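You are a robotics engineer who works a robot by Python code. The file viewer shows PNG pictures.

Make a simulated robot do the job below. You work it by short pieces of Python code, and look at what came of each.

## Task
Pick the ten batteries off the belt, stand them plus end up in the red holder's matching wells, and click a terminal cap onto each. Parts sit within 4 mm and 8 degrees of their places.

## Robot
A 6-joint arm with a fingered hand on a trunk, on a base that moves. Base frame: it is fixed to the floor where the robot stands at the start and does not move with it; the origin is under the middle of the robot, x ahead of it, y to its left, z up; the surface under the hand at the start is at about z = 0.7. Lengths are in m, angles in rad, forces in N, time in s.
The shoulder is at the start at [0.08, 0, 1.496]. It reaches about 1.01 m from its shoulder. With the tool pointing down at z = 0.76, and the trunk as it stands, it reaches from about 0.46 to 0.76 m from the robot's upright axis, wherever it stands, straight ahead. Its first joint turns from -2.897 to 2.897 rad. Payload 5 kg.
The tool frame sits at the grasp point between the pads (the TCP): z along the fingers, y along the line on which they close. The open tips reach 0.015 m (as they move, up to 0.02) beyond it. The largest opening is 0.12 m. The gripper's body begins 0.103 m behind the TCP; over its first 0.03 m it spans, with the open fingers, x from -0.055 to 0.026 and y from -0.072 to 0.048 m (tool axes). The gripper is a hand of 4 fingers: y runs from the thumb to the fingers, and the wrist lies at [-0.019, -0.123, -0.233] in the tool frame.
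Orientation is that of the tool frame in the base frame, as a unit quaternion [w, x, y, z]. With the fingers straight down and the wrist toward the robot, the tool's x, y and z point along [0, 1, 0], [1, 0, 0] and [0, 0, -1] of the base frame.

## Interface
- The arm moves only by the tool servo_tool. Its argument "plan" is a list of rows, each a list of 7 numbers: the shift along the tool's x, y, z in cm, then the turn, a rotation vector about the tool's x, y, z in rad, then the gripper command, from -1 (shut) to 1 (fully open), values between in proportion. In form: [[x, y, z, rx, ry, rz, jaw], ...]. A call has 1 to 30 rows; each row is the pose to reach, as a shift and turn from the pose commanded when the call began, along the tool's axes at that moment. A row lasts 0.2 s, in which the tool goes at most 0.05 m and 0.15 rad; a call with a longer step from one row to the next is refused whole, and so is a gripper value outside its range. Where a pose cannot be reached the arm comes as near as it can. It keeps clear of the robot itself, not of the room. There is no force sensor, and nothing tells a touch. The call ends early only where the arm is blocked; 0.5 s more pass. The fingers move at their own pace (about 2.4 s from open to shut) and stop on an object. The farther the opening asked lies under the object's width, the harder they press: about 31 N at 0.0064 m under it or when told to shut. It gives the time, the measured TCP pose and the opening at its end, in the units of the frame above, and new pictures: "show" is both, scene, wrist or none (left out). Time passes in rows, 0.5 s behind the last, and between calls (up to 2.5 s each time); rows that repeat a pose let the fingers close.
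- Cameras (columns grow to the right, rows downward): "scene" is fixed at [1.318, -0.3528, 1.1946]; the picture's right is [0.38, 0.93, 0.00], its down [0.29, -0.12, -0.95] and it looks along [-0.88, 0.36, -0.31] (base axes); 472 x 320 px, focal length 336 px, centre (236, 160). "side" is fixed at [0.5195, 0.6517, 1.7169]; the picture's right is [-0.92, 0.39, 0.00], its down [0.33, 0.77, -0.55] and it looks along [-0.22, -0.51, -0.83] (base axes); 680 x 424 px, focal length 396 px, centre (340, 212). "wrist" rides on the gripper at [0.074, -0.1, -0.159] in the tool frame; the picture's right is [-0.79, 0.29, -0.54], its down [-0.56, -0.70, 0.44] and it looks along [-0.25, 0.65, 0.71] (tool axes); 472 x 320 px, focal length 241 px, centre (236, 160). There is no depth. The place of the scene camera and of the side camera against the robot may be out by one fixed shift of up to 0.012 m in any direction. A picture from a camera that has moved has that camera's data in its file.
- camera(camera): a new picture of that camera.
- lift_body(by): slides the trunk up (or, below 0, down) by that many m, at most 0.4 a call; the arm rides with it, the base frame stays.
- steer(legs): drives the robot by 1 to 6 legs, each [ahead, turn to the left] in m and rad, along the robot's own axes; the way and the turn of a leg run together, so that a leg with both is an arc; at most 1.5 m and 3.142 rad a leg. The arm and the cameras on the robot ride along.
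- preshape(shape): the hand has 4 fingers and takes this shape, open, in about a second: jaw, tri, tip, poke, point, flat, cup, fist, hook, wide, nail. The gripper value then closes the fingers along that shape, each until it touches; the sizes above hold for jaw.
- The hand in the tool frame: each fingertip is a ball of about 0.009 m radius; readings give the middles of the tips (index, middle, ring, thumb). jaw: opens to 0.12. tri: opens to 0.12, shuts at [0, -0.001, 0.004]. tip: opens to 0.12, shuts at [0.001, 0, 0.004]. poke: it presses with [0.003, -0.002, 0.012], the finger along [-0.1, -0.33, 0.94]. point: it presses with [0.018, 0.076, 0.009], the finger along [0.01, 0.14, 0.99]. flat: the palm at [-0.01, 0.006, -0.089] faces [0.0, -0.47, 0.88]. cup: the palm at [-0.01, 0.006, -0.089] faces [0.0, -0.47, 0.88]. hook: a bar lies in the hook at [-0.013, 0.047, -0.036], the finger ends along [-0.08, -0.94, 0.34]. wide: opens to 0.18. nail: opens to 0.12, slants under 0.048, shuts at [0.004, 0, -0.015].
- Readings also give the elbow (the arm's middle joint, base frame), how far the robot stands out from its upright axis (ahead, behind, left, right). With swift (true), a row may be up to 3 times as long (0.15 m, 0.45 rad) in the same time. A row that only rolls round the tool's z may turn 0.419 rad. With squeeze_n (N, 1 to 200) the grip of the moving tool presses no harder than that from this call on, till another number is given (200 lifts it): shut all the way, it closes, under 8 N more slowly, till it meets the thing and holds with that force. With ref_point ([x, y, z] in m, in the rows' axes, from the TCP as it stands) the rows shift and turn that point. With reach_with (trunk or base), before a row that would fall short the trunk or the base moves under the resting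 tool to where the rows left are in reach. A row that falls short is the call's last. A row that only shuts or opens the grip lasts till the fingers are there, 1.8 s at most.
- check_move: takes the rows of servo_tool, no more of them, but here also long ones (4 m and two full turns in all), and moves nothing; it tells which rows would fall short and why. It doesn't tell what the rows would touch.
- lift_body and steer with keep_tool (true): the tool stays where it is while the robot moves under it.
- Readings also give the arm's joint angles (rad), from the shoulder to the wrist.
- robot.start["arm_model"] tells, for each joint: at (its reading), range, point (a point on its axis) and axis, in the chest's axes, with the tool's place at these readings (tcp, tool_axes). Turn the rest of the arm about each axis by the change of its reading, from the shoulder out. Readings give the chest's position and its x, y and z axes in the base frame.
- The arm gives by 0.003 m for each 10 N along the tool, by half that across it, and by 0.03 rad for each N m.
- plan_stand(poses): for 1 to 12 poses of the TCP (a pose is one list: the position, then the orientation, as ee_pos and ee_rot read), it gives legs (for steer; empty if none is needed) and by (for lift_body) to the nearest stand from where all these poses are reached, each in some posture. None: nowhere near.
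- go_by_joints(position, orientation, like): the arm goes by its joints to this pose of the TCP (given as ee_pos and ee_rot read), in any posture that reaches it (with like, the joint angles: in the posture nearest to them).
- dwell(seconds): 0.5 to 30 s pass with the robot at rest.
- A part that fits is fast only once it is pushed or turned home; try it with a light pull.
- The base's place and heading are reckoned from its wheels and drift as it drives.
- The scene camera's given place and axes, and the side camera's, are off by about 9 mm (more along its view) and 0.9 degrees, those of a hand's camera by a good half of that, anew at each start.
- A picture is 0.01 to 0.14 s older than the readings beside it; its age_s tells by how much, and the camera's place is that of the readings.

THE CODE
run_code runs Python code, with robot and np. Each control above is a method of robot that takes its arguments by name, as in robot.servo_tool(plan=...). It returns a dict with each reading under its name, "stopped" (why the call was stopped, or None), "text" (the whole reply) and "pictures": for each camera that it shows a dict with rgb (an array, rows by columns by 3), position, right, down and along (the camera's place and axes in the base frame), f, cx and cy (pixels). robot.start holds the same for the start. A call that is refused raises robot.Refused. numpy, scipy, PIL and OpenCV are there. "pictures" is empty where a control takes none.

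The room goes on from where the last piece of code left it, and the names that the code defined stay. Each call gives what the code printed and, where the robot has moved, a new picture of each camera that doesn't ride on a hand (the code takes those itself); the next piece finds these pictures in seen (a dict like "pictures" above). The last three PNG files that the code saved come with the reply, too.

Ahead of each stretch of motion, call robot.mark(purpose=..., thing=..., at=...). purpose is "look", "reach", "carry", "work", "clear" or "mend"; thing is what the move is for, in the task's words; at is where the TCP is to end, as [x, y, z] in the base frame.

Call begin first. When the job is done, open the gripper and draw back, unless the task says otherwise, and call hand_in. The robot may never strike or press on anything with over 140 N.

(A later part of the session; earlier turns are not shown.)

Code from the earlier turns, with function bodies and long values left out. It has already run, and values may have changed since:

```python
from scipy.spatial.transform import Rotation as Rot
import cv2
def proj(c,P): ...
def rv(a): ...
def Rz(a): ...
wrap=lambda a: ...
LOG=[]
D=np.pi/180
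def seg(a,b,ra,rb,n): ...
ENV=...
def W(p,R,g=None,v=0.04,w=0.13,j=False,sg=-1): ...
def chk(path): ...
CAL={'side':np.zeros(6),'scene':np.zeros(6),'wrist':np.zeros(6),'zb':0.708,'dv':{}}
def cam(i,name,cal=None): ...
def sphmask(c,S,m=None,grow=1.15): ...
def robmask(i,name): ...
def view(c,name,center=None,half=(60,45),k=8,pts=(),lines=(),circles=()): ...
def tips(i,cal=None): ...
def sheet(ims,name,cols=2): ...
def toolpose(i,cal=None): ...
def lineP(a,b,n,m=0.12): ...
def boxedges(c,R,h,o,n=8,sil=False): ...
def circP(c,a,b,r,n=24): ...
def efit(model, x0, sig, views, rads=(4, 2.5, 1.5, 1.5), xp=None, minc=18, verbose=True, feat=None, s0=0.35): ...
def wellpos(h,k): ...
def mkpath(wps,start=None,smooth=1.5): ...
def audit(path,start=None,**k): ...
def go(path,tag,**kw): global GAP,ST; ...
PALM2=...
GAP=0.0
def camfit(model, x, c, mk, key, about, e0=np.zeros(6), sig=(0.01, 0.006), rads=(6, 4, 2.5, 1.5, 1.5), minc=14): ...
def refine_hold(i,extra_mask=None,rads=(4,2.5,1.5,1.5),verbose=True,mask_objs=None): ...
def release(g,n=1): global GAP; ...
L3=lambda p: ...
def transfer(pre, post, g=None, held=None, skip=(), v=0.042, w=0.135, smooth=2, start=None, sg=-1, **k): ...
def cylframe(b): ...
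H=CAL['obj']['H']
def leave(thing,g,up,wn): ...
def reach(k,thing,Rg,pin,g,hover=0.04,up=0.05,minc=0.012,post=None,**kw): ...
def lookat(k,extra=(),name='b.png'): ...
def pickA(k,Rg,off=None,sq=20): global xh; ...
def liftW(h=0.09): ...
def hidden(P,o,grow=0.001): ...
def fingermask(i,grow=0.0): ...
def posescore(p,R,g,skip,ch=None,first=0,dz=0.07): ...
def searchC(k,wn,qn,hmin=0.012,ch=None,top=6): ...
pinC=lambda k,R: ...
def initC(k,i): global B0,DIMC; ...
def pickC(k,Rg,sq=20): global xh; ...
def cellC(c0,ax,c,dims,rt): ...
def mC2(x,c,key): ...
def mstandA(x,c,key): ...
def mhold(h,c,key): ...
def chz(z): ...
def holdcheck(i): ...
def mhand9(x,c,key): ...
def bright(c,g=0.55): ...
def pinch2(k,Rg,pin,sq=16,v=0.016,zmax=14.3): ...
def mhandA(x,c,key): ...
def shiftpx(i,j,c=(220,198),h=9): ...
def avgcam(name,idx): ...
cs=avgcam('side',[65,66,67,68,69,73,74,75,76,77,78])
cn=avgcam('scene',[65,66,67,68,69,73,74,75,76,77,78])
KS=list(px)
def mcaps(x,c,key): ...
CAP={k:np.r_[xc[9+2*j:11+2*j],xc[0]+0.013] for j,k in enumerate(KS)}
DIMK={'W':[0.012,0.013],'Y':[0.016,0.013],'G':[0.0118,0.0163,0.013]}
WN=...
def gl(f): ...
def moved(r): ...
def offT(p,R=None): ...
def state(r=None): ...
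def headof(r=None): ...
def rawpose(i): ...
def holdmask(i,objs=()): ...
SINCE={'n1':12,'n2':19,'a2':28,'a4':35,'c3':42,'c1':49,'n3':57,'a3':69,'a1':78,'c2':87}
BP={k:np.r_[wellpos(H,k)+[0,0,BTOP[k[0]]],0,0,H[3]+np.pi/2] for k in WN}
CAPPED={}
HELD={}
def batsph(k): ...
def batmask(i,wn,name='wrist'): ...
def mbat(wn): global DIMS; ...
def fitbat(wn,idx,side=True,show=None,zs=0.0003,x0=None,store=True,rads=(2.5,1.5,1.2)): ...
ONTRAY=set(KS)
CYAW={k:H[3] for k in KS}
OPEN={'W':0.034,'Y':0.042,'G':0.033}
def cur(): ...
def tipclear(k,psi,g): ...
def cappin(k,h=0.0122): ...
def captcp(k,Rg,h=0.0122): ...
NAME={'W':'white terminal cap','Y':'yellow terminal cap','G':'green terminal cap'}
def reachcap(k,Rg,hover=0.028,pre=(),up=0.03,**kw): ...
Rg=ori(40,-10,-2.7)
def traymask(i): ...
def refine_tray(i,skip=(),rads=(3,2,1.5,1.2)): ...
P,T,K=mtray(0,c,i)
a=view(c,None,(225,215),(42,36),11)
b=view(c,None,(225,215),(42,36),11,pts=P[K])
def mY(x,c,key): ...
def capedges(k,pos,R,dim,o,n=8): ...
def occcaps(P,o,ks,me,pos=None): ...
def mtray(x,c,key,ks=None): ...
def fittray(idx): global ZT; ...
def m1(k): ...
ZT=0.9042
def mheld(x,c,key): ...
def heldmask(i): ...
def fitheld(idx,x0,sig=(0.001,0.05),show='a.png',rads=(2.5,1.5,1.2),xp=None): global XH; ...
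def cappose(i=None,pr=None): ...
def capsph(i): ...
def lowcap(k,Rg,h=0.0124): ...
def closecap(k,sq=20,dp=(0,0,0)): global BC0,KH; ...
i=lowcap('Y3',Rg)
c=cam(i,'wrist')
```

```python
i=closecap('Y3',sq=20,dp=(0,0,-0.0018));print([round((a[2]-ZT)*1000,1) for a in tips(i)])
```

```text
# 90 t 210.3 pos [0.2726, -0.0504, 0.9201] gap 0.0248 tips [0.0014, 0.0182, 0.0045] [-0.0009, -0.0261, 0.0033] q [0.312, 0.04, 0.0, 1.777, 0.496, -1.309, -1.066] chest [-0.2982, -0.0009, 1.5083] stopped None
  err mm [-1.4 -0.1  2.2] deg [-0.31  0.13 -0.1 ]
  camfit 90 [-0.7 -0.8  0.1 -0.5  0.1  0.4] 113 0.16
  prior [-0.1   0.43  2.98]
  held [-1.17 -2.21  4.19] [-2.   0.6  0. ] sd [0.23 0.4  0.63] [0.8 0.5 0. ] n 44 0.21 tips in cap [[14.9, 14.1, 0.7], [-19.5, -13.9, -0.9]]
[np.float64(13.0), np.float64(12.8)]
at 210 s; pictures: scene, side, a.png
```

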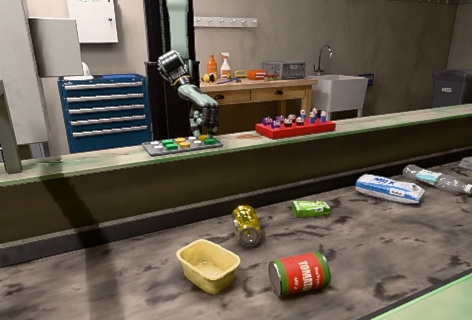

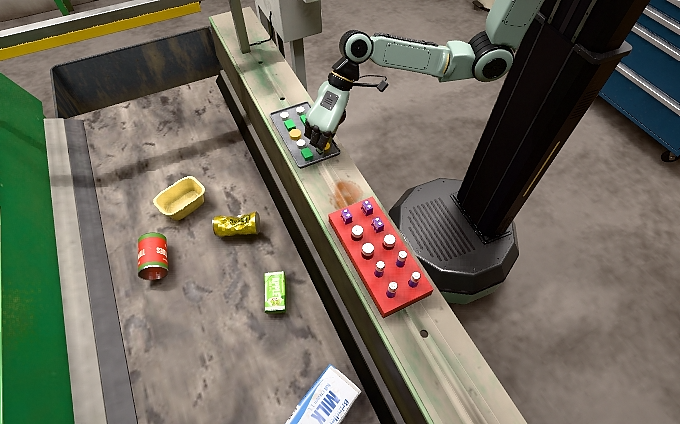

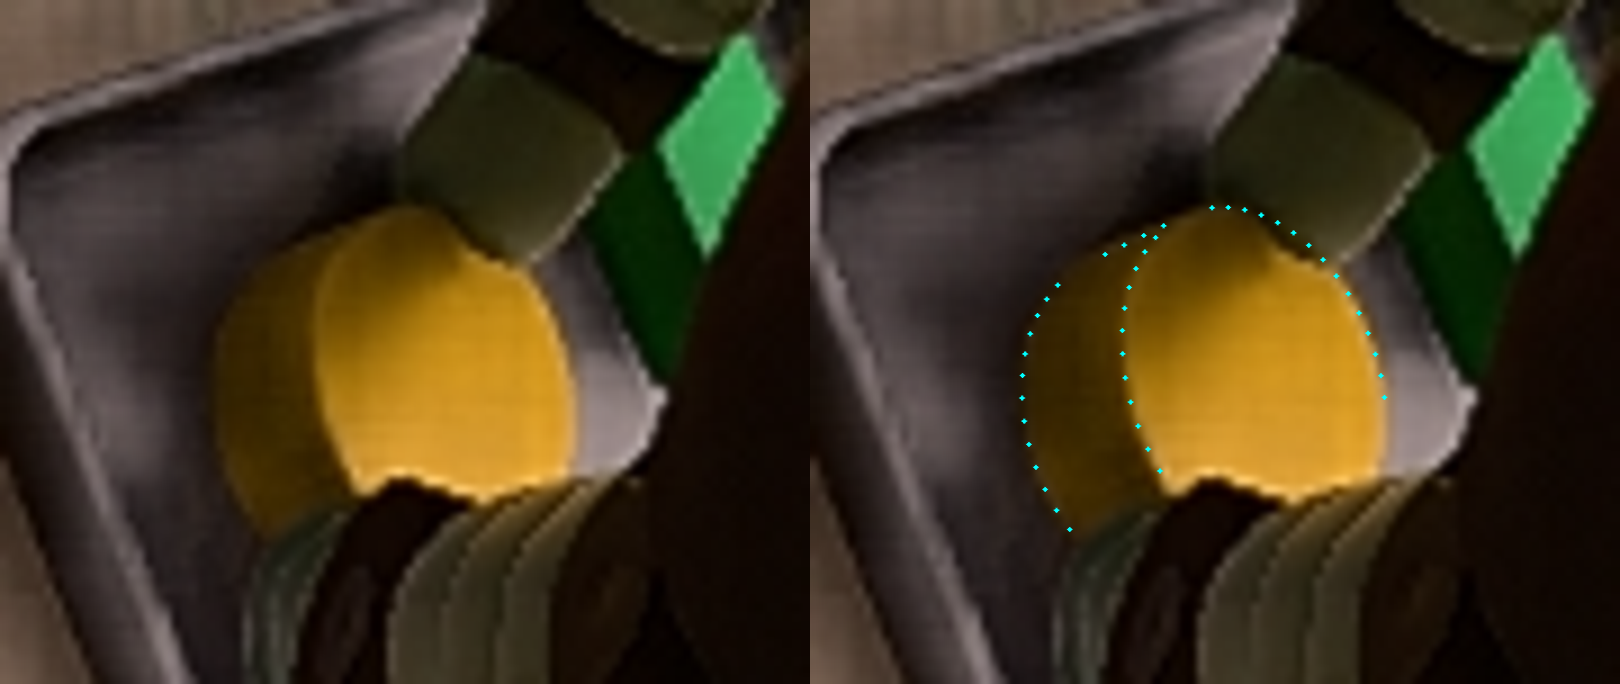

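```python
def heldmask(i):
    c=cam(i,'wrist');p,R=toolpose(i);f=np.array(LOG[i]['r']['fingertips']);h=-f[3,1]
    S=np.array(seg(f[3]+[0.0005,0,0],[0.0,-0.024-0.42*(h-0.009),-0.055],0.0092,0.0095,10)+[np.r_[f[0],0.0088]])
    m=sphmask(c,np.c_[S[:,:3]@R.T+p,S[:,3]-0.001],grow=1.0);cv2.fillPoly(m,[PALM2],255);return m
def fitontray(i,k):
    # the cap still stands on the tray: its height is known
    p,R=toolpose(i)
    def m(x,c,key): return capedges(k[0],x[:3],rv([x[3],x[4],0])@Rz(x[5]),DIMK[k[0]],c['position'],n=12)
    t,Rc=cappose(i);x=efit(m,np.r_[t[:2],CAP[k][2],0,0,CYAW[k]],[0.002,0.002,0.0002,0.02,0.02,0.05 if k[0]=='G' else 1e-5],[(cam(i,'wrist'),heldmask(i),i)],rads=(2,1.5,1.2),minc=10,verbose=False)
    return np.r_[R.T@(x[:3]-p),Rot.from_matrix(BC0.T@R.T@rv([x[3],x[4],0])@Rz(x[5])).as_rotvec()]
XG=fitontray(i,'Y3');print((XG[:3]*1000).round(2),(XG[3:]/D).round(1));fitheld([i],XG,sig=(0.001,0.03),show=None);XH=XG.copy()
def capplace(wn,h,psi=None,off=(0,0),Rh=None):
    # hand pose that puts the cap's rim h over the battery's top
    B=BC0@rv(XH[3:6])
    if KH[0]=='G': R=Rz(BP[wn][5]-np.pi/2)@B.T
    else:
        R=B.T;R=Rz(psi*D-np.arctan2(R[1,1],R[0,1]))@R
    R=R if Rh is None else Rh
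    return BP[wn][:3]+[off[0],off[1],h+0.014]-R@XH[:3],R
def caprep(i,wn):
    t,Rc=cappose(i);A=Rz(H[3]).T;e=A@(t-Rc[:,2]*0.014-BP[wn][:3])
    print('  rim-top mm',(e*1000).round(2),'tilt',((A@Rc[:,2])[:2]/D).round(1),'yaw',round(float(wrap(np.arctan2(Rc[1,0],Rc[0,0])-BP[wn][5]+np.pi/2)/D),1) if KH[0]=='G' else '');return Rz(H[3])@e
def carrycap(wn,psi,h=0.022,up=0.025):
    global PSIC
    PSIC=psi;hd_=np.array([np.r_[XH[:3]+[0,0,0.007],0.018]]);pp,Rp=capplace(wn,h,psi);p,R=cur()[:2]
    pre=[W(p+[0,0,0.008],R,v=0.008),W(p+[0,0,0.04],R,v=0.025)]
    pa=transfer(pre,[W(pp+[0,0,up],Rp),W(pp,Rp,v=0.02)],held=hd_);Q,wst=audit(pa,held=hd_,skip=('tray',));assert chk(pa) and min(v[0] for v in wst.values())>0.003
    robot.mark(purpose='carry',thing=NAME[KH[0]],at=L3(capplace(wn,-0.010,psi)[0]));d=go(pa,wn+'capover');d['lam']=0.2;return len(LOG)-1
def lookcap(wn,sig=(0.001,0.05),show='a.png',hr=(3,2,1.5,1.5),bat=True):
    i=len(LOG)-1;HELD[i]=capsph(i);refine_hold(i,mask_objs=HELD[i]+[s_ for k in CAPPED for s_ in batsph(k)],rads=hr)
    fitheld([i],XH,sig=sig,show=None);ok=efit.obs[-1][2];c=cam(i,'wrist');P=mheld(XH,c,i)[0][ok]
    if bat:
        try: x=fitbat(wn,[i],side=False,store=False,zs=0.0001);Pb=mbat(wn)(x,c,i)[0][efit.obs[0][2]];P=np.r_[P,Pb];lookcap.x=x
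        except Exception as e_: print('no battery fit',e_)
    e=caprep(i,wn)
    if show: sheet([view(c,None,(222,210),(52,40),8),view(c,None,(222,210),(52,40),8,pts=P)],show,2)
    return e
i=carrycap('c2',40);e=lookcap('c2')
```

```text
[-0.77 -2.93  3.02] [-1.   0.7  0. ]
  held [-0.83 -2.68  3.32] [-1.8  0.8  0. ] sd [0.24 0.39 0.62] [0.9 0.5 0. ] n 35 0.17 tips in cap [[15.7, 14.1, -0.0], [-18.8, -13.9, -1.6]]
rows 15 q end [-0.57  0.14  1.88 -0.05 -1.29 -0.19] lim margin [2.29 1.19 0.56 2.36 0.55 1.93] min|q6| 1.29 max dq [0.1  0.01 0.05 0.07 0.05 0.1 ]
  close: {('hand', 'ledge'): (-0.007, 0), ('hand', 'bat_c3'): (0.033, 14), ('hand', 'bat_n3'): (0.03, 14), ('hand', 'bat_a1'): (0.028, 14), ('hand', 'bat_c2'): (0.004, 14)}
  check: every row is in reach
Traceback (most recent call last):
  File "code136", line 38, in <module>
    i=carrycap('c2',40);e=lookcap('c2')
  File "code136", line 27, in carrycap
    pa=transfer(pre,[W(pp+[0,0,up],Rp),W(pp,Rp,v=0.02)],held=hd_);Q,wst=audit(pa,held=hd_,skip=('tray',));assert chk(pa) and min(v[0] for v in wst.values())>0.003
                                                                                                                 ^^^^^^^^^^^^^^^^^^^^^^^^^^^^^^^^^^^^^^^^^^^^^^^^^
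AssertionError
at 210 s; pictures: scene, side
```

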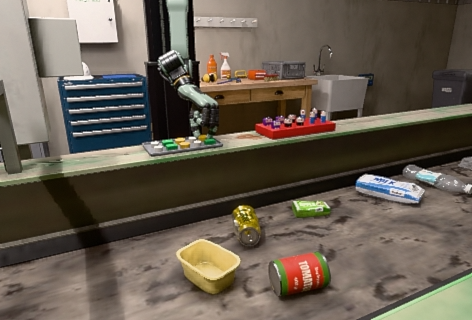

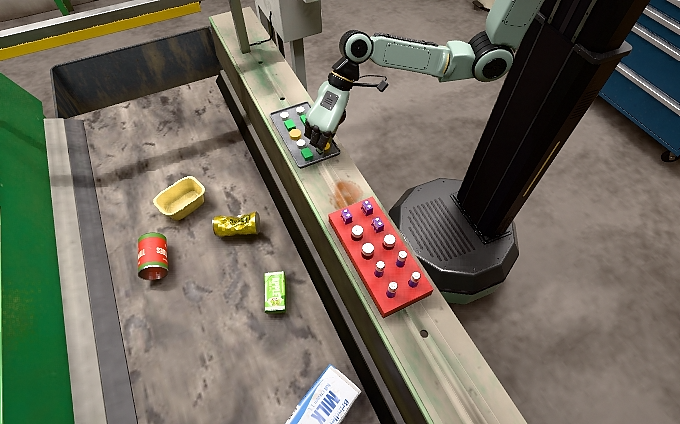

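```python
def carrycap(wn,psi,h=0.022,up=0.025):
    global PSIC
    PSIC=psi;hd_=np.array([np.r_[XH[:3]+[0,0,0.002],0.014]]);pp,Rp=capplace(wn,h,psi);p,R=cur()[:2]
    pre=[W(p+[0,0,0.010],R,v=0.008),W(p+[0,0,0.042],R,v=0.025)]
    pa=transfer(pre,[W(pp+[0,0,up],Rp),W(pp,Rp,v=0.02)],held=hd_);Q,wst=audit(pa,held=hd_,skip=('tray','ledge'));assert chk(pa) and min(v[0] for v in wst.values())>0.003
    robot.mark(purpose='carry',thing=NAME[KH[0]],at=L3(capplace(wn,-0.010,psi)[0]));d=go(pa,wn+'capover');d['lam']=0.2;return len(LOG)-1
i=carrycap('c2',40);e=lookcap('c2')
```

```text
rows 15 q end [-0.57  0.14  1.88 -0.05 -1.29 -0.19] lim margin [2.29 1.19 0.57 2.36 0.56 1.93] min|q6| 1.29 max dq [0.1  0.02 0.05 0.07 0.04 0.1 ]
  close: {('hand', 'bat_a1'): (0.03, 14), ('hand', 'bat_c2'): (0.013, 14)}
  check: every row is in reach
# 91 t 213.6 pos [0.2464, 0.299, 0.9954] gap 0.0247 tips [0.0018, 0.0193, 0.0053] [0.0002, -0.0251, 0.004] q [-0.572, 0.122, 0.0, 1.89, -0.051, -1.285, -0.187] chest [-0.2979, -0.0006, 1.5081] stopped None
  err mm [-3.1 -0.5  0.4] deg [ 0.22 -0.32  0.23]
  camfit 91 [-0.1  0.3  0.6  0.3  0.1  0.4] 101 0.1
  held [-0.56 -2.51  3.26] [ 1.3  1.2 -0. ] sd [0.23 0.4  0.63] [0.7 0.5 0. ] n 35 0.08 tips in cap [[16.5, 14.6, -1.5], [-18.5, -12.9, -1.9]]
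no battery fit need at least one array to concatenate
  rim-top mm [-3.22  0.61 21.76] tilt [ 0.2 -2.5] yaw
at 214 s; pictures: scene, side, a.png
```

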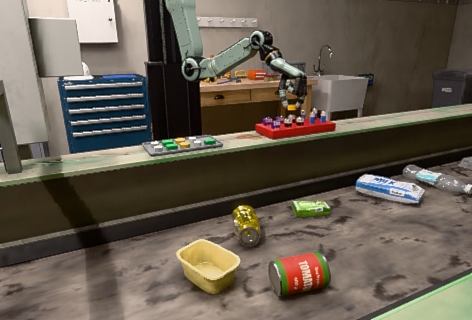

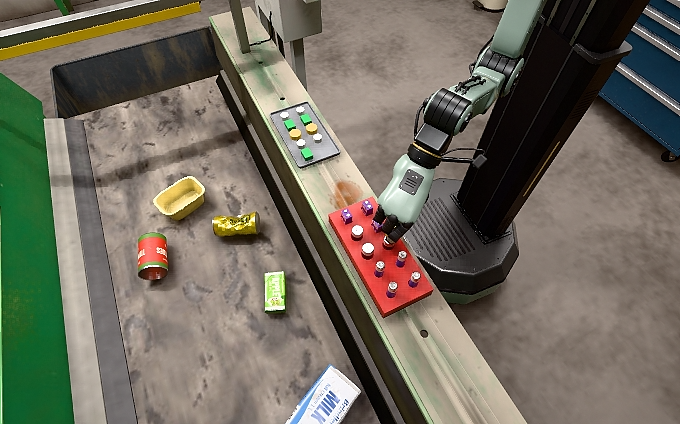

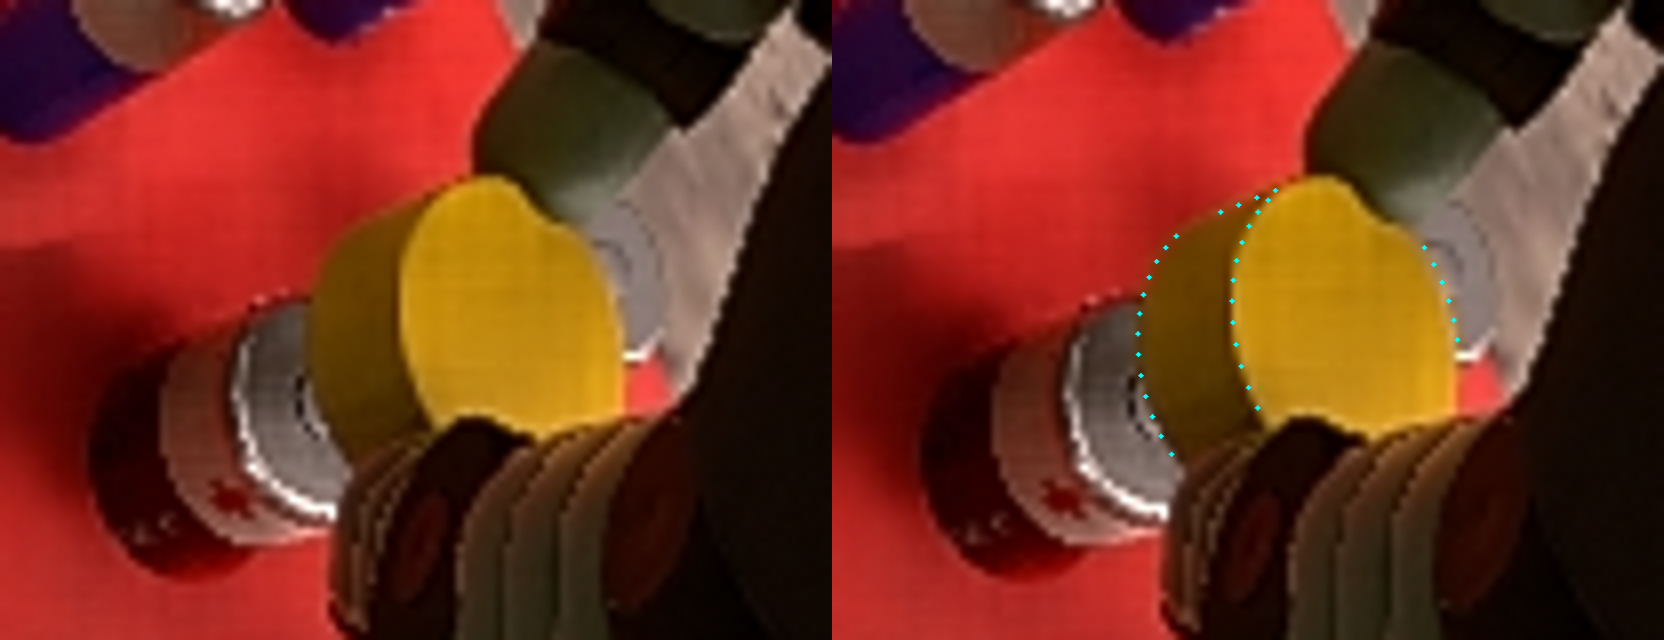

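```python
HPOLY={}
def cappoly(c,k,t,Rc,grow=0.0012):
    if k=='G': P=np.array([[sx*(DIMK['G'][0]+grow),sy*(DIMK['G'][1]+grow),z] for sx in(-1,1) for sy in(-1,1) for z in(grow,-0.014-grow)])
    else: a=np.linspace(0,2*np.pi,32);P=np.concatenate([np.c_[np.cos(a)*(DIMK[k][0]+grow),np.sin(a)*(DIMK[k][0]+grow),np.full(32,z)] for z in(grow,-0.014-grow)])
    return cv2.convexHull(np.round(proj(c,t+P@Rc.T)-0.5).astype(np.int32))
def batmask(i,wn,name='wrist'):
    c=cam(i,name);mk=fingermask(i,0.001) if name=='wrist' else robmask(i,name);d0=np.linalg.norm(BP[wn][:3]-c['position']);S=[]
    for k in WN:
        if k!=wn and SINCE[k]<=i and np.linalg.norm(BP[k][:3]-c['position'])<d0: S+=batsph(k)
    if i in HPOLY: cv2.fillPoly(mk,[cappoly(c,*HPOLY[i])],255)
    elif i in HELD: S+=list(HELD[i])
    for s_ in S:
        z=(s_[:3]-c['position'])@c['along']
        if z>0.02: u=proj(c,s_[:3]);cv2.circle(mk,(int(u[0]),int(u[1])),int(c['f']*s_[3]/z*np.linalg.norm(s_[:3]-c['position'])/z+1),255,-1)
    return mk
def batnow(wn,i,sig=0.001,rads=(2,1.5,1.2)):
    m=mbat(wn);x0=BP[wn].copy();c=cam(i,'wrist');x=efit(m,x0,[sig,sig,0.0001,0.004,0.004,0.03],[(c,batmask(i,wn),i)],rads=rads,minc=10,verbose=False);e,nn,ok=efit.obs[0];P=m(x,c,i)[0][ok]
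    print('  battery now - before mm',(Rz(H[3]).T@(x[:3]-x0[:3])*1000).round(2),'yaw',round((x[5]-x0[5])/D,1),'sd',(efit.sd[:2]*1000).round(2),'n',ok.sum(),np.median(np.abs(((proj(c,P)-e)*nn).sum(1))).round(2) if ok.sum() else '');return x,P
def lookcap(wn,sig=(0.001,0.05),show='a.png',hr=(3,2,1.5,1.5),bat=True,upd=0.0):
    i=len(LOG)-1;HELD[i]=capsph(i);refine_hold(i,mask_objs=HELD[i]+[s_ for k in CAPPED for s_ in batsph(k)],rads=hr)
    fitheld([i],XH,sig=sig,show=None);ok=efit.obs[-1][2];c=cam(i,'wrist');P=mheld(XH,c,i)[0][ok];HPOLY[i]=(KH[0],)+cappose(i);LOG[i]['XH']=XH.copy()
    if bat:
        x,Pb=batnow(wn,i);P=np.r_[P,Pb];BP[wn]=BP[wn]+upd*(x-BP[wn])
    e=caprep(i,wn)
    if show: sheet([view(c,None,(222,210),(52,40),8),view(c,None,(222,210),(52,40),8,pts=P)],show,2)
    return e
e=lookcap('c2',sig=(0.0004,0.03),show=None,upd=0.4)
def nearcap(wn,h=0.003):
    pp,Rp=capplace(wn,h,PSIC);pa=mkpath([W(pp+[0,0,0.006],Rp,v=0.009,w=0.05),W(pp,Rp,v=0.005)],smooth=1);audit(pa,skip=('bat_'+wn,));assert chk(pa)
    d=go(pa,wn+'capnear');d['lam']=0.5
nearcap('c2');e=lookcap('c2',sig=(0.0004,0.02))
```

```text
camfit 91 [-0.1  0.3  0.6  0.3  0.1  0.4] 101 0.1
  held [-0.58 -2.47  3.32] [ 1.5  1.2 -0. ] sd [0.13 0.22 0.31] [0.7 0.4 0. ] n 35 0.1 tips in cap [[16.4, 14.6, -1.5], [-18.5, -12.9, -1.8]]
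  battery now - before mm [-0.17 -0.14  0.  ] yaw 0.0 sd [0.18 0.1 ] n 38 0.29
  rim-top mm [-3.1   0.71 21.72] tilt [ 0.2 -2.7] yaw 
rows 4 q end [-0.59  0.13  1.84 -0.1  -1.26 -0.18] lim margin [2.27 1.28 0.69 2.76 0.73 2.82] min|q6| 1.26 max dq [0.01 0.01 0.03 0.03 0.01 0.  ]
  close: {('hand', 'holder'): (0.034, 3), ('hand', 'bat_a2'): (0.032, 3), ('hand', 'bat_c3'): (0.024, 3), ('hand', 'bat_n3'): (0.026, 3), ('hand', 'bat_a1'): (0.022, 3)}
  check: every row is in reach
# 92 t 214.8 pos [0.2501, 0.2991, 0.9767] gap 0.0246 tips [0.0018, 0.0193, 0.0053] [0.0002, -0.0251, 0.004] q [-0.592, 0.131, 0.0, 1.831, -0.103, -1.251, -0.175] chest [-0.298, -0.0005, 1.5081] stopped None
  err mm [1.  0.5 0. ] deg [ 0.16 -0.04 -0.12]
  camfit 92 [ 0.5 -0.1 -0.1  0.1  0.4  0.5] 100 0.09
  held [-0.53 -2.62  3.36] [ 1.5  1.3 -0. ] sd [0.13 0.22 0.31] [0.6 0.4 0. ] n 35 0.07 tips in cap [[16.6, 14.6, -1.4], [-18.4, -12.9, -1.8]]
  battery now - before mm [0.8  0.1  0.01] yaw 0.0 sd [0.19 0.13] n 15 0.09
  rim-top mm [0.81 0.02 2.46] tilt [ 0.1 -0.2] yaw
at 215 s; pictures: scene, side, a.png
```

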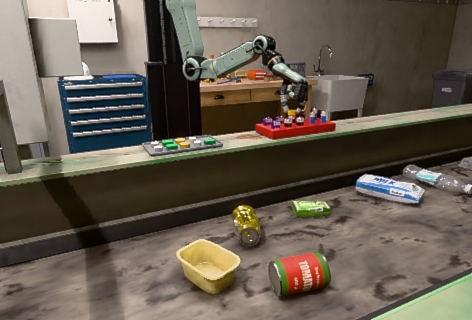

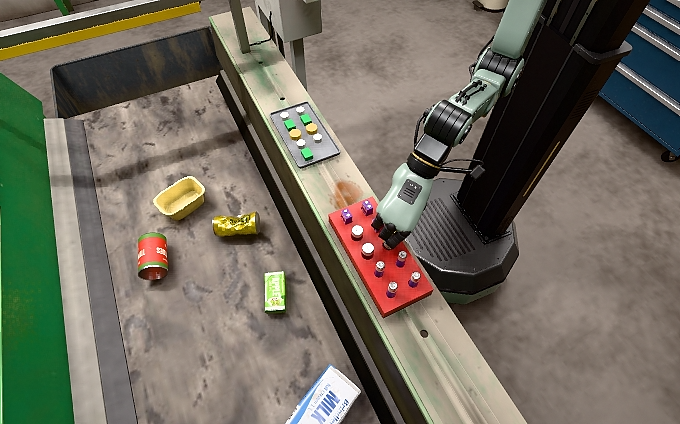

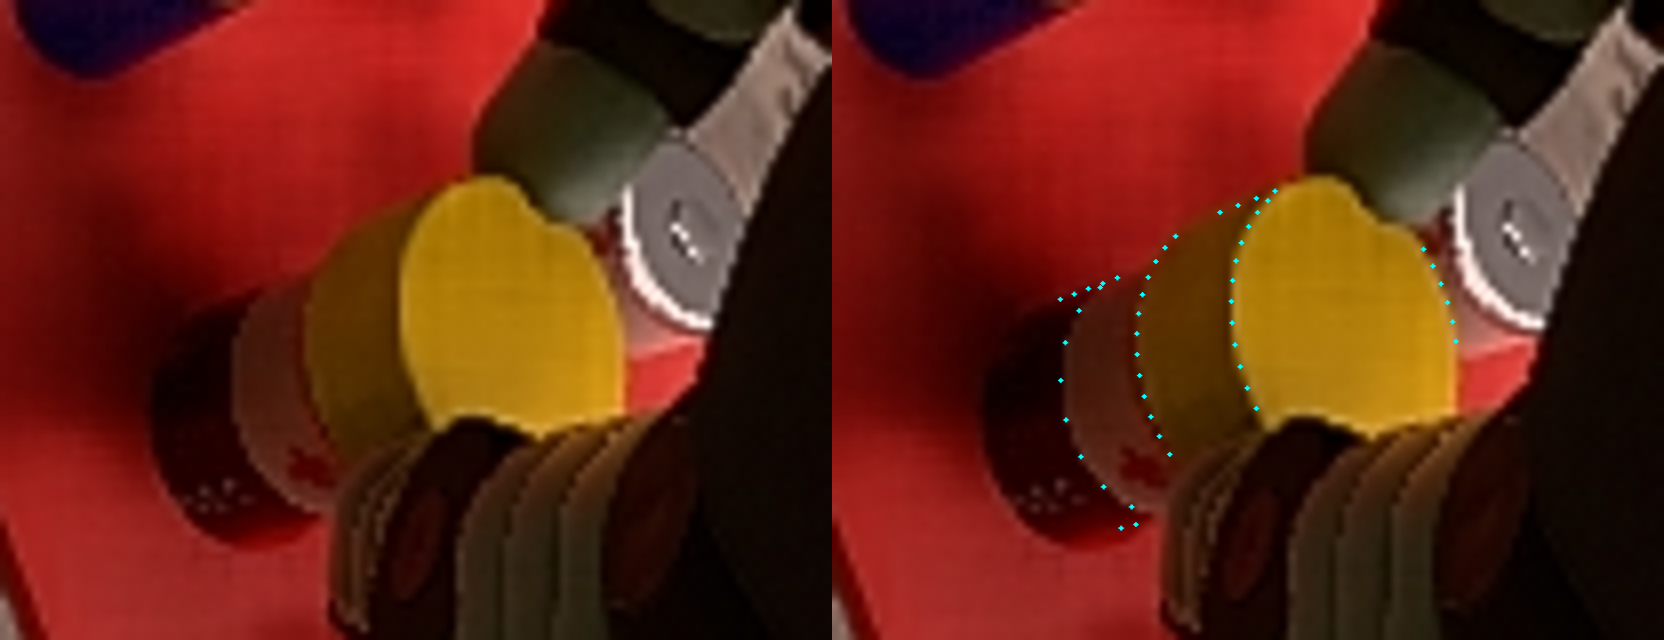

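```python
def capto(wn,hs,tag,off=(0,0),lam=0.5,**kw):
    R=cur()[1];pa=[(capplace(wn,h,PSIC,off,R)[0],R,0) for h in hs];d=go(pa,wn+tag,**kw);d['lam']=lam;return len(LOG)-1
i=capto('c2',[0.001,-0.0015,-0.005],'capon',off=(0.0003,0));e=lookcap('c2',sig=(0.001,0.05))
```

```text
# 93 t 215.8 pos [0.2502, 0.2985, 0.9692] gap 0.0246 tips [0.0018, 0.0193, 0.0053] [0.0002, -0.0251, 0.004] q [-0.59, 0.124, 0.0, 1.815, -0.103, -1.232, -0.173] chest [-0.2979, -0.0005, 1.5081] stopped None
  err mm [ 0.5 -0.5  0.3] deg [-0.01  0.11 -0.04]
  camfit 93 [-0.2 -0.1  0.8  0.2  0.2  0.2] 99 0.08
  held [-0.4  -2.6   3.28] [ 3.   2.2 -0. ] sd [0.24 0.44 0.67] [0.7 0.5 0. ] n 35 0.06 tips in cap [[16.7, 14.4, -1.6], [-18.3, -13.1, -1.7]]
  battery now - before mm [ 1.03 -0.11  0.01] yaw 0.0 sd [0.19 0.2 ] n 7 0.04
  rim-top mm [ 0.29 -0.16 -4.84] tilt [ 1.  -1.6] yaw
at 216 s; pictures: scene, side, a.png
```

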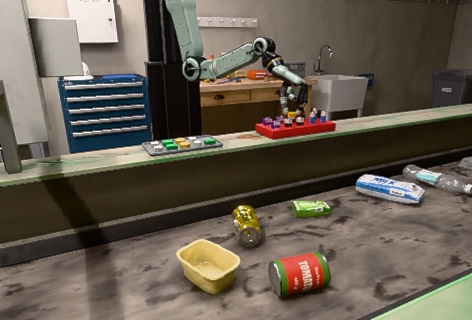

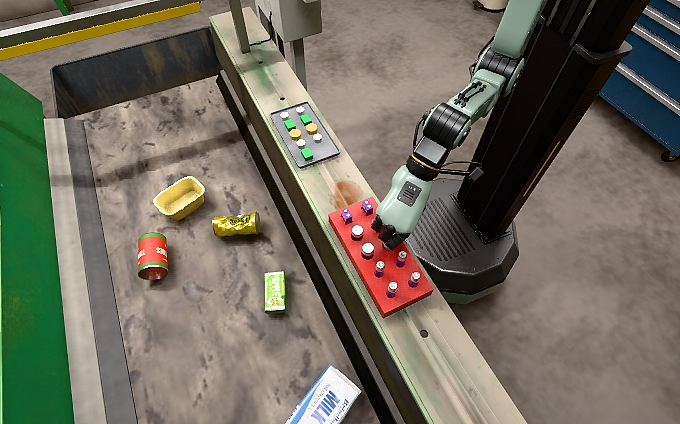

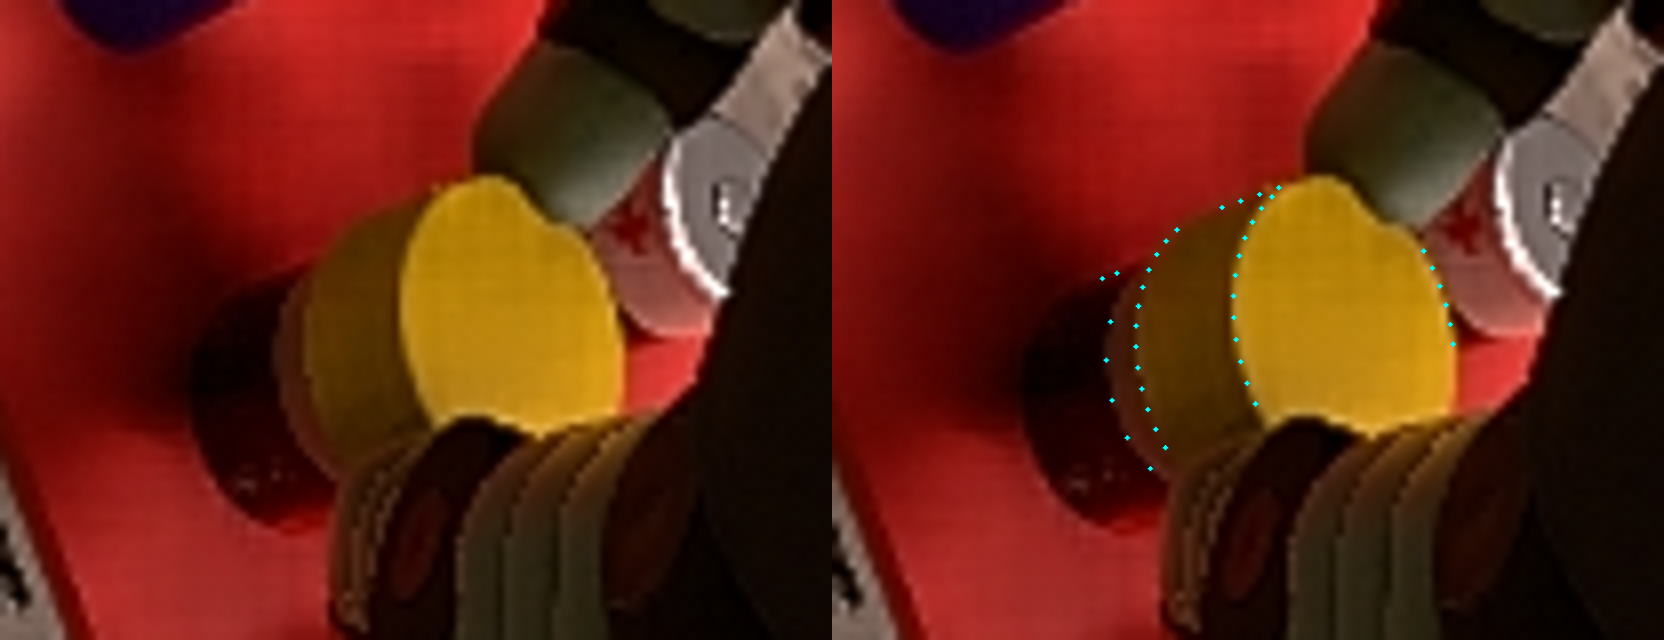

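```python
robot.mark(purpose='work',thing=NAME['Y'],at=L3(capplace('c2',-0.0105,PSIC)[0]))
XP=XH.copy();i=capto('c2',[-0.008,-0.011,-0.013,-0.0145,-0.0145],'press',off=(0.0003,0),lam=0);e=lookcap('c2',sig=(0.002,0.06),bat=False)
print('hand over aim mm',((toolpose(i)[0]-LOG[i]['tgt'][0])*1000).round(1))
```

```text
# 94 t 217.1 pos [0.2496, 0.3001, 0.9628] gap 0.0256 tips [0.0018, 0.0193, 0.0053] [-0.0006, -0.0247, 0.0023] q [-0.593, 0.122, 0.0, 1.798, -0.106, -1.208, -0.168] chest [-0.2982, -0.0021, 1.5082] stopped None
  err mm [0.7 0.7 3.9] deg [ 0.14 -0.2  -0.04]
  camfit 94 [-0.  -0.1  0.3  0.4  0.1  0.2] 97 0.1
  held [-0.95 -2.39  1.29] [ 1.7  2.  -0. ] sd [0.29 0.51 0.82] [0.7 0.5 0. ] n 36 0.06 tips in cap [[16.5, 14.5, -3.4], [-17.9, -13.1, -2.2]]
  rim-top mm [ 0.69  0.64 -8.79] tilt [ 0.6 -0.4] yaw 
hand over aim mm [0.3 0.6 3.6]
at 217 s; pictures: scene, side, a.png
```

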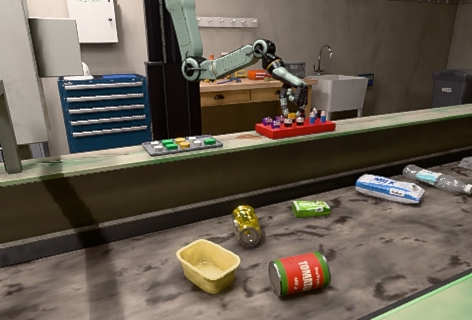

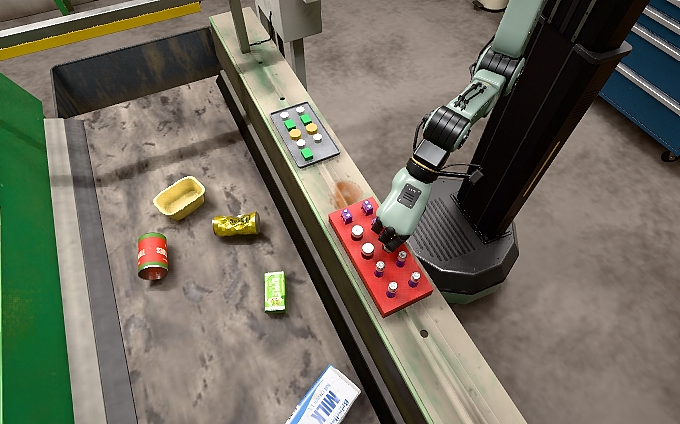

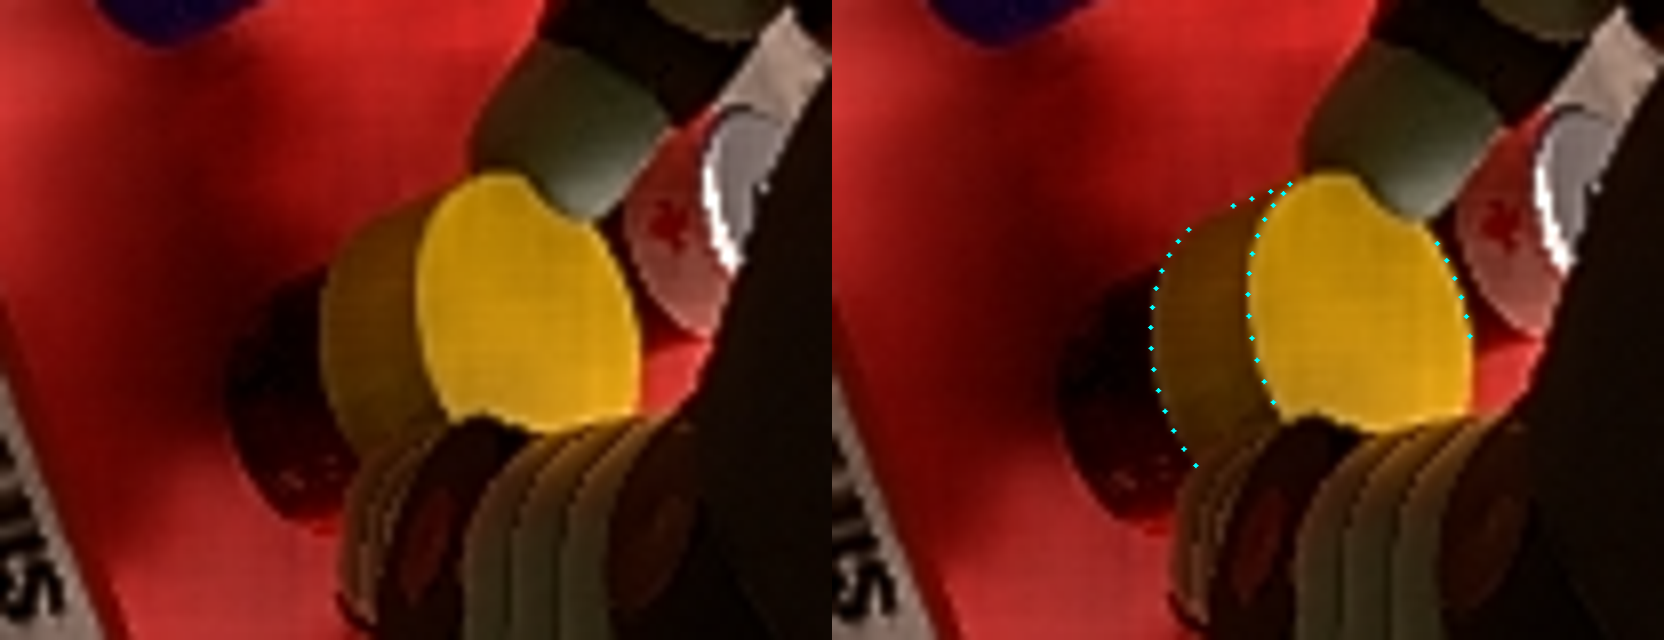

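```python
def vert(dzs,tag,g=0,**kw):
    p,R=cur()[:2];d=go([(p+[0,0,dz],R,g) for dz in dzs],tag,**kw);return len(LOG)-1
ip=i;i=vert([0.003,0.006,0.0095],'c2pull');e=lookcap('c2',sig=(0.002,0.06),bat=False,show=None)
def strip(idx,name='a.png',cen=(215,212),half=(42,34),k=7,gam=0.6):
    ims=[]
    for j in idx:
        c=dict(LOG[j]['wrist']);c['rgb']=(255*(c['rgb']/255.)**gam).astype(np.uint8);ims.append(view(c,None,cen,half,k))
    sheet(ims,name,len(idx) if len(idx)<4 else 2)
strip([93,ip,i])
```

```text
# 95 t 218.0 pos [0.2505, 0.2993, 0.968] gap 0.024 tips [0.0006, 0.0198, 0.0049] [0.0002, -0.0251, 0.0036] q [-0.592, 0.124, 0.0, 1.812, -0.105, -1.229, -0.171] chest [-0.2974, -0.0012, 1.5072] stopped None
  err mm [ 0.1 -0.8 -4.8] deg [-0.17  0.19  0.05]
  camfit 95 [-0.4 -0.1  0.5  0.4 -0.8 -0.3] 99 0.09
  held [-0.4  -2.33  2.25] [1.2 2.7 0. ] sd [0.3  0.53 0.84] [0.8 0.5 0. ] n 35 0.07 tips in cap [[17.6, 13.6, -1.4], [-18.3, -13.3, -2.9]]
  rim-top mm [ 0.08  0.83 -4.74] tilt [1.5 0.2] yaw
at 218 s; pictures: scene, side, a.png
```

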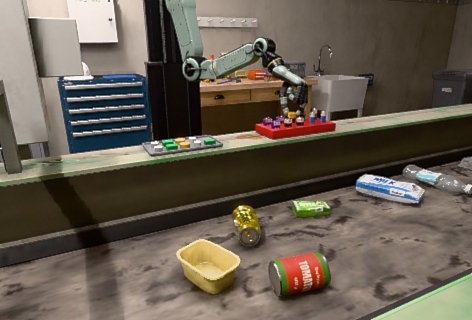

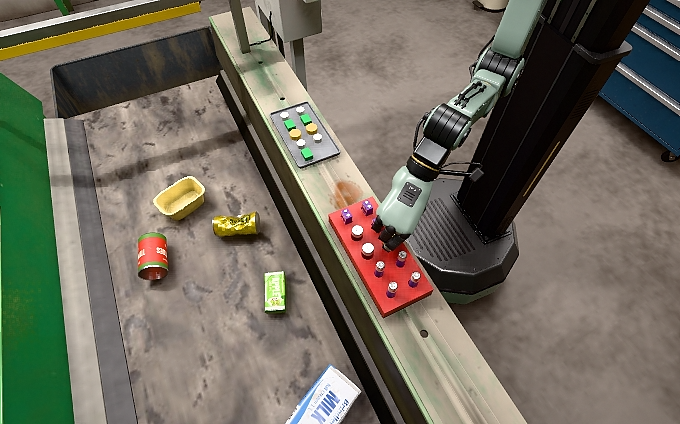

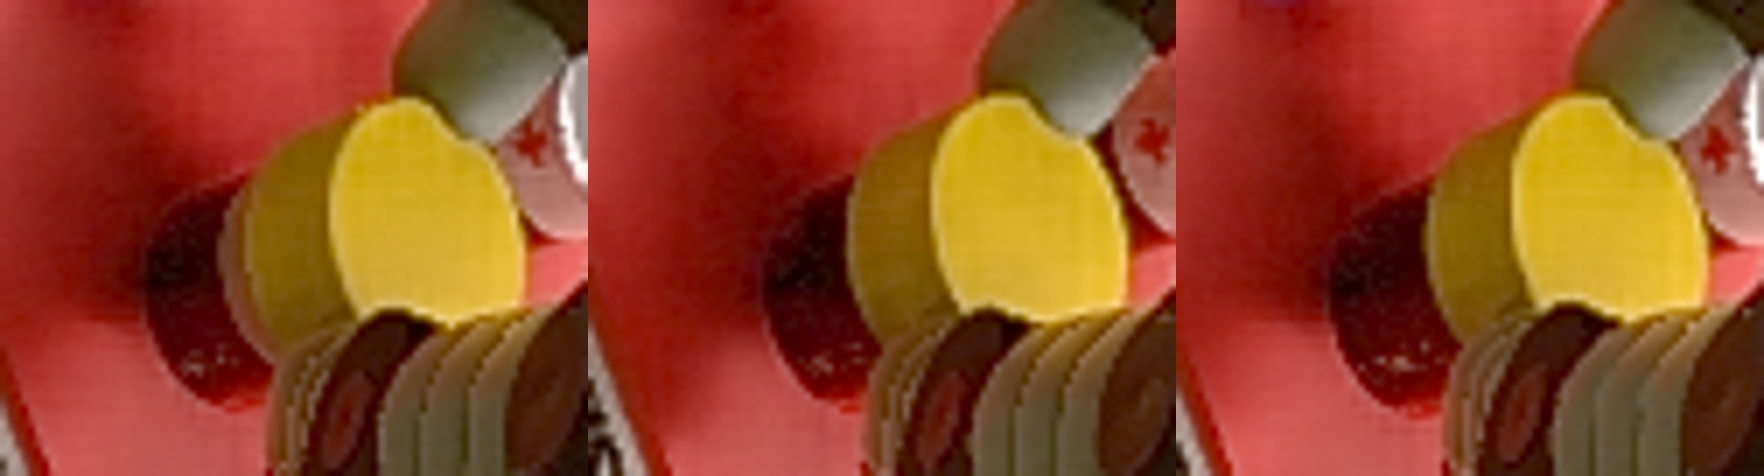

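```python
def mcapon(k):
    def m(x,c,key): return capedges(k[0],x[:3],rv([x[3],x[4],0])@Rz(x[5]),DIMK[k[0]],c['position'],n=12)
    return m
def seecap(wn,i,show='b.png'):
    k=CAPPED[wn];x0=np.r_[BP[wn][:3]+[0,0,0.005],0,0,BP[wn][5]-np.pi/2];c=cam(i,'wrist');mk=fingermask(i,0.001)
    vs=[(c,mk,i),(cam(i,'side'),robmask(i,'side'),i)]
    x=efit(mcapon(k),x0,[0.001,0.001,0.002,0.03,0.03,0.04 if k[0]=='G' else 1e-5],vs,rads=(3,2,1.5,1.2),minc=10,verbose=False)
    print(' ',wn,'cap top - well mm',(Rz(H[3]).T@(x[:3]-wellpos(H,wn))*1000).round(1),'over battery top',round((x[2]-BP[wn][2])*1000,1),'tilt',(x[3:5]/D).round(1),'yaw',round((x[5]-H[3])/D,1),'sd',(efit.sd[:3]*1000).round(1))
    if show: view(c,show,None,k=3,pts=mcapon(k)(x,c,i)[0][efit.obs[0][2]])
    return x
def setdown(wn,down,up=0.036):
    global GAP
    p,R=cur()[:2];g=OPEN[KH[0]]-0.003;q_=p-[0,0,down]
    go([(p-[0,0,down*0.6],R,0),(q_,R,0)],wn+'down');LOG[-1]['lam']=0.5
    p,R=cur()[:2];CAPPED[wn]=KH
    pa=release(g)+mkpath([W(p+[0,0,0.012],R,v=0.012),W(p+[0,0,up],R,v=0.025)],smooth=1);assert chk(pa)
    robot.mark(purpose='clear',thing=NAME[KH[0]],at=L3(pa[-1][0]));d=go(pa,wn+'capout');d['lam']=0.4;i=len(LOG)-1
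    w=wellpos(H,wn);top=BP[wn][2]+0.0055
    ENV['bat_'+wn]=('b',np.r_[w[:2],(w[2]+top)/2],[0.0118,0.0163,(top-w[2])/2],H[3]) if wn[0]=='n' else('c',w-[0,0,0.01],np.r_[w[:2],top-0.006],DIMK[KH[0]][0]+0.001)
    refine_hold(i,mask_objs=[s_ for k in CAPPED for s_ in batsph(k)]);seecap(wn,i);return i
i=setdown('c2',0.0043)
for wn in ('c3','c1'): fitbat(wn,[j for j in (49,83,87,91,i)],zs=0.0002)
print([(k,psi,tipclear(k,psi,0.042)) for k in('Y2','Y1') for psi in(35,40,45)])
```

```text
# 96 t 218.9 pos [0.2493, 0.2997, 0.9633] gap 0.0241 tips [0.0007, 0.0192, 0.0048] [-0.0007, -0.0258, 0.0034] q [-0.592, 0.124, 0.0, 1.801, -0.105, -1.216, -0.169] chest [-0.2976, -0.0014, 1.5073] stopped None
  err mm [ 0.7 -0.2  0.2] deg [ 0.04 -0.08  0.03]
  check: every row is in reach
# 97 t 221.1 pos [0.2484, 0.2996, 0.9983] gap 0.0361 tips [0.0002, 0.0292, 0.0053] [0.0005, -0.0301, 0.0037] q [-0.592, 0.145, 0.0, 1.883, -0.099, -1.319, -0.182] chest [-0.2974, -0.0012, 1.5073] stopped None
  err mm [-0.6 -0.7 -0.5] deg [ 0.08 -0.05  0.08]
  camfit 97 [-0.4 -0.2  0.9 -0.1 -0.1 -0.5] 101 0.09
  c2 cap top - well mm [ 0.4  0.7 31.8] over battery top 4.9 tilt [0.6 0.2] yaw 0.0 sd [0.4 0.1 0.5]
c3 top-well mm [-1.16 -0.93 26.71] tilt [ 0.2 -0.7] yaw 0.0 sd [0.13 0.07 0.14] [(49, 57, 0.52), (87, 57, 0.53), (97, 57, 0.62), (79, 57, 0.33)]
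c1 top-well mm [-1.28  0.05 26.63] tilt [-0.  -0.5] yaw 0.0 sd [0.13 0.09 0.15] [(49, 57, 0.23), (83, 42, 0.48), (79, 57, 0.41)]
[('Y2', 35, (0.0041, 'Y1')), ('Y2', 40, (0.006, 'G2')), ('Y2', 45, (0.0036, 'G2')), ('Y1', 35, (0.0041, 'Y2')), ('Y1', 40, (0.006, 'G1')), ('Y1', 45, (0.0035, 'G1'))]
at 221 s; pictures: scene, side, b.png
```

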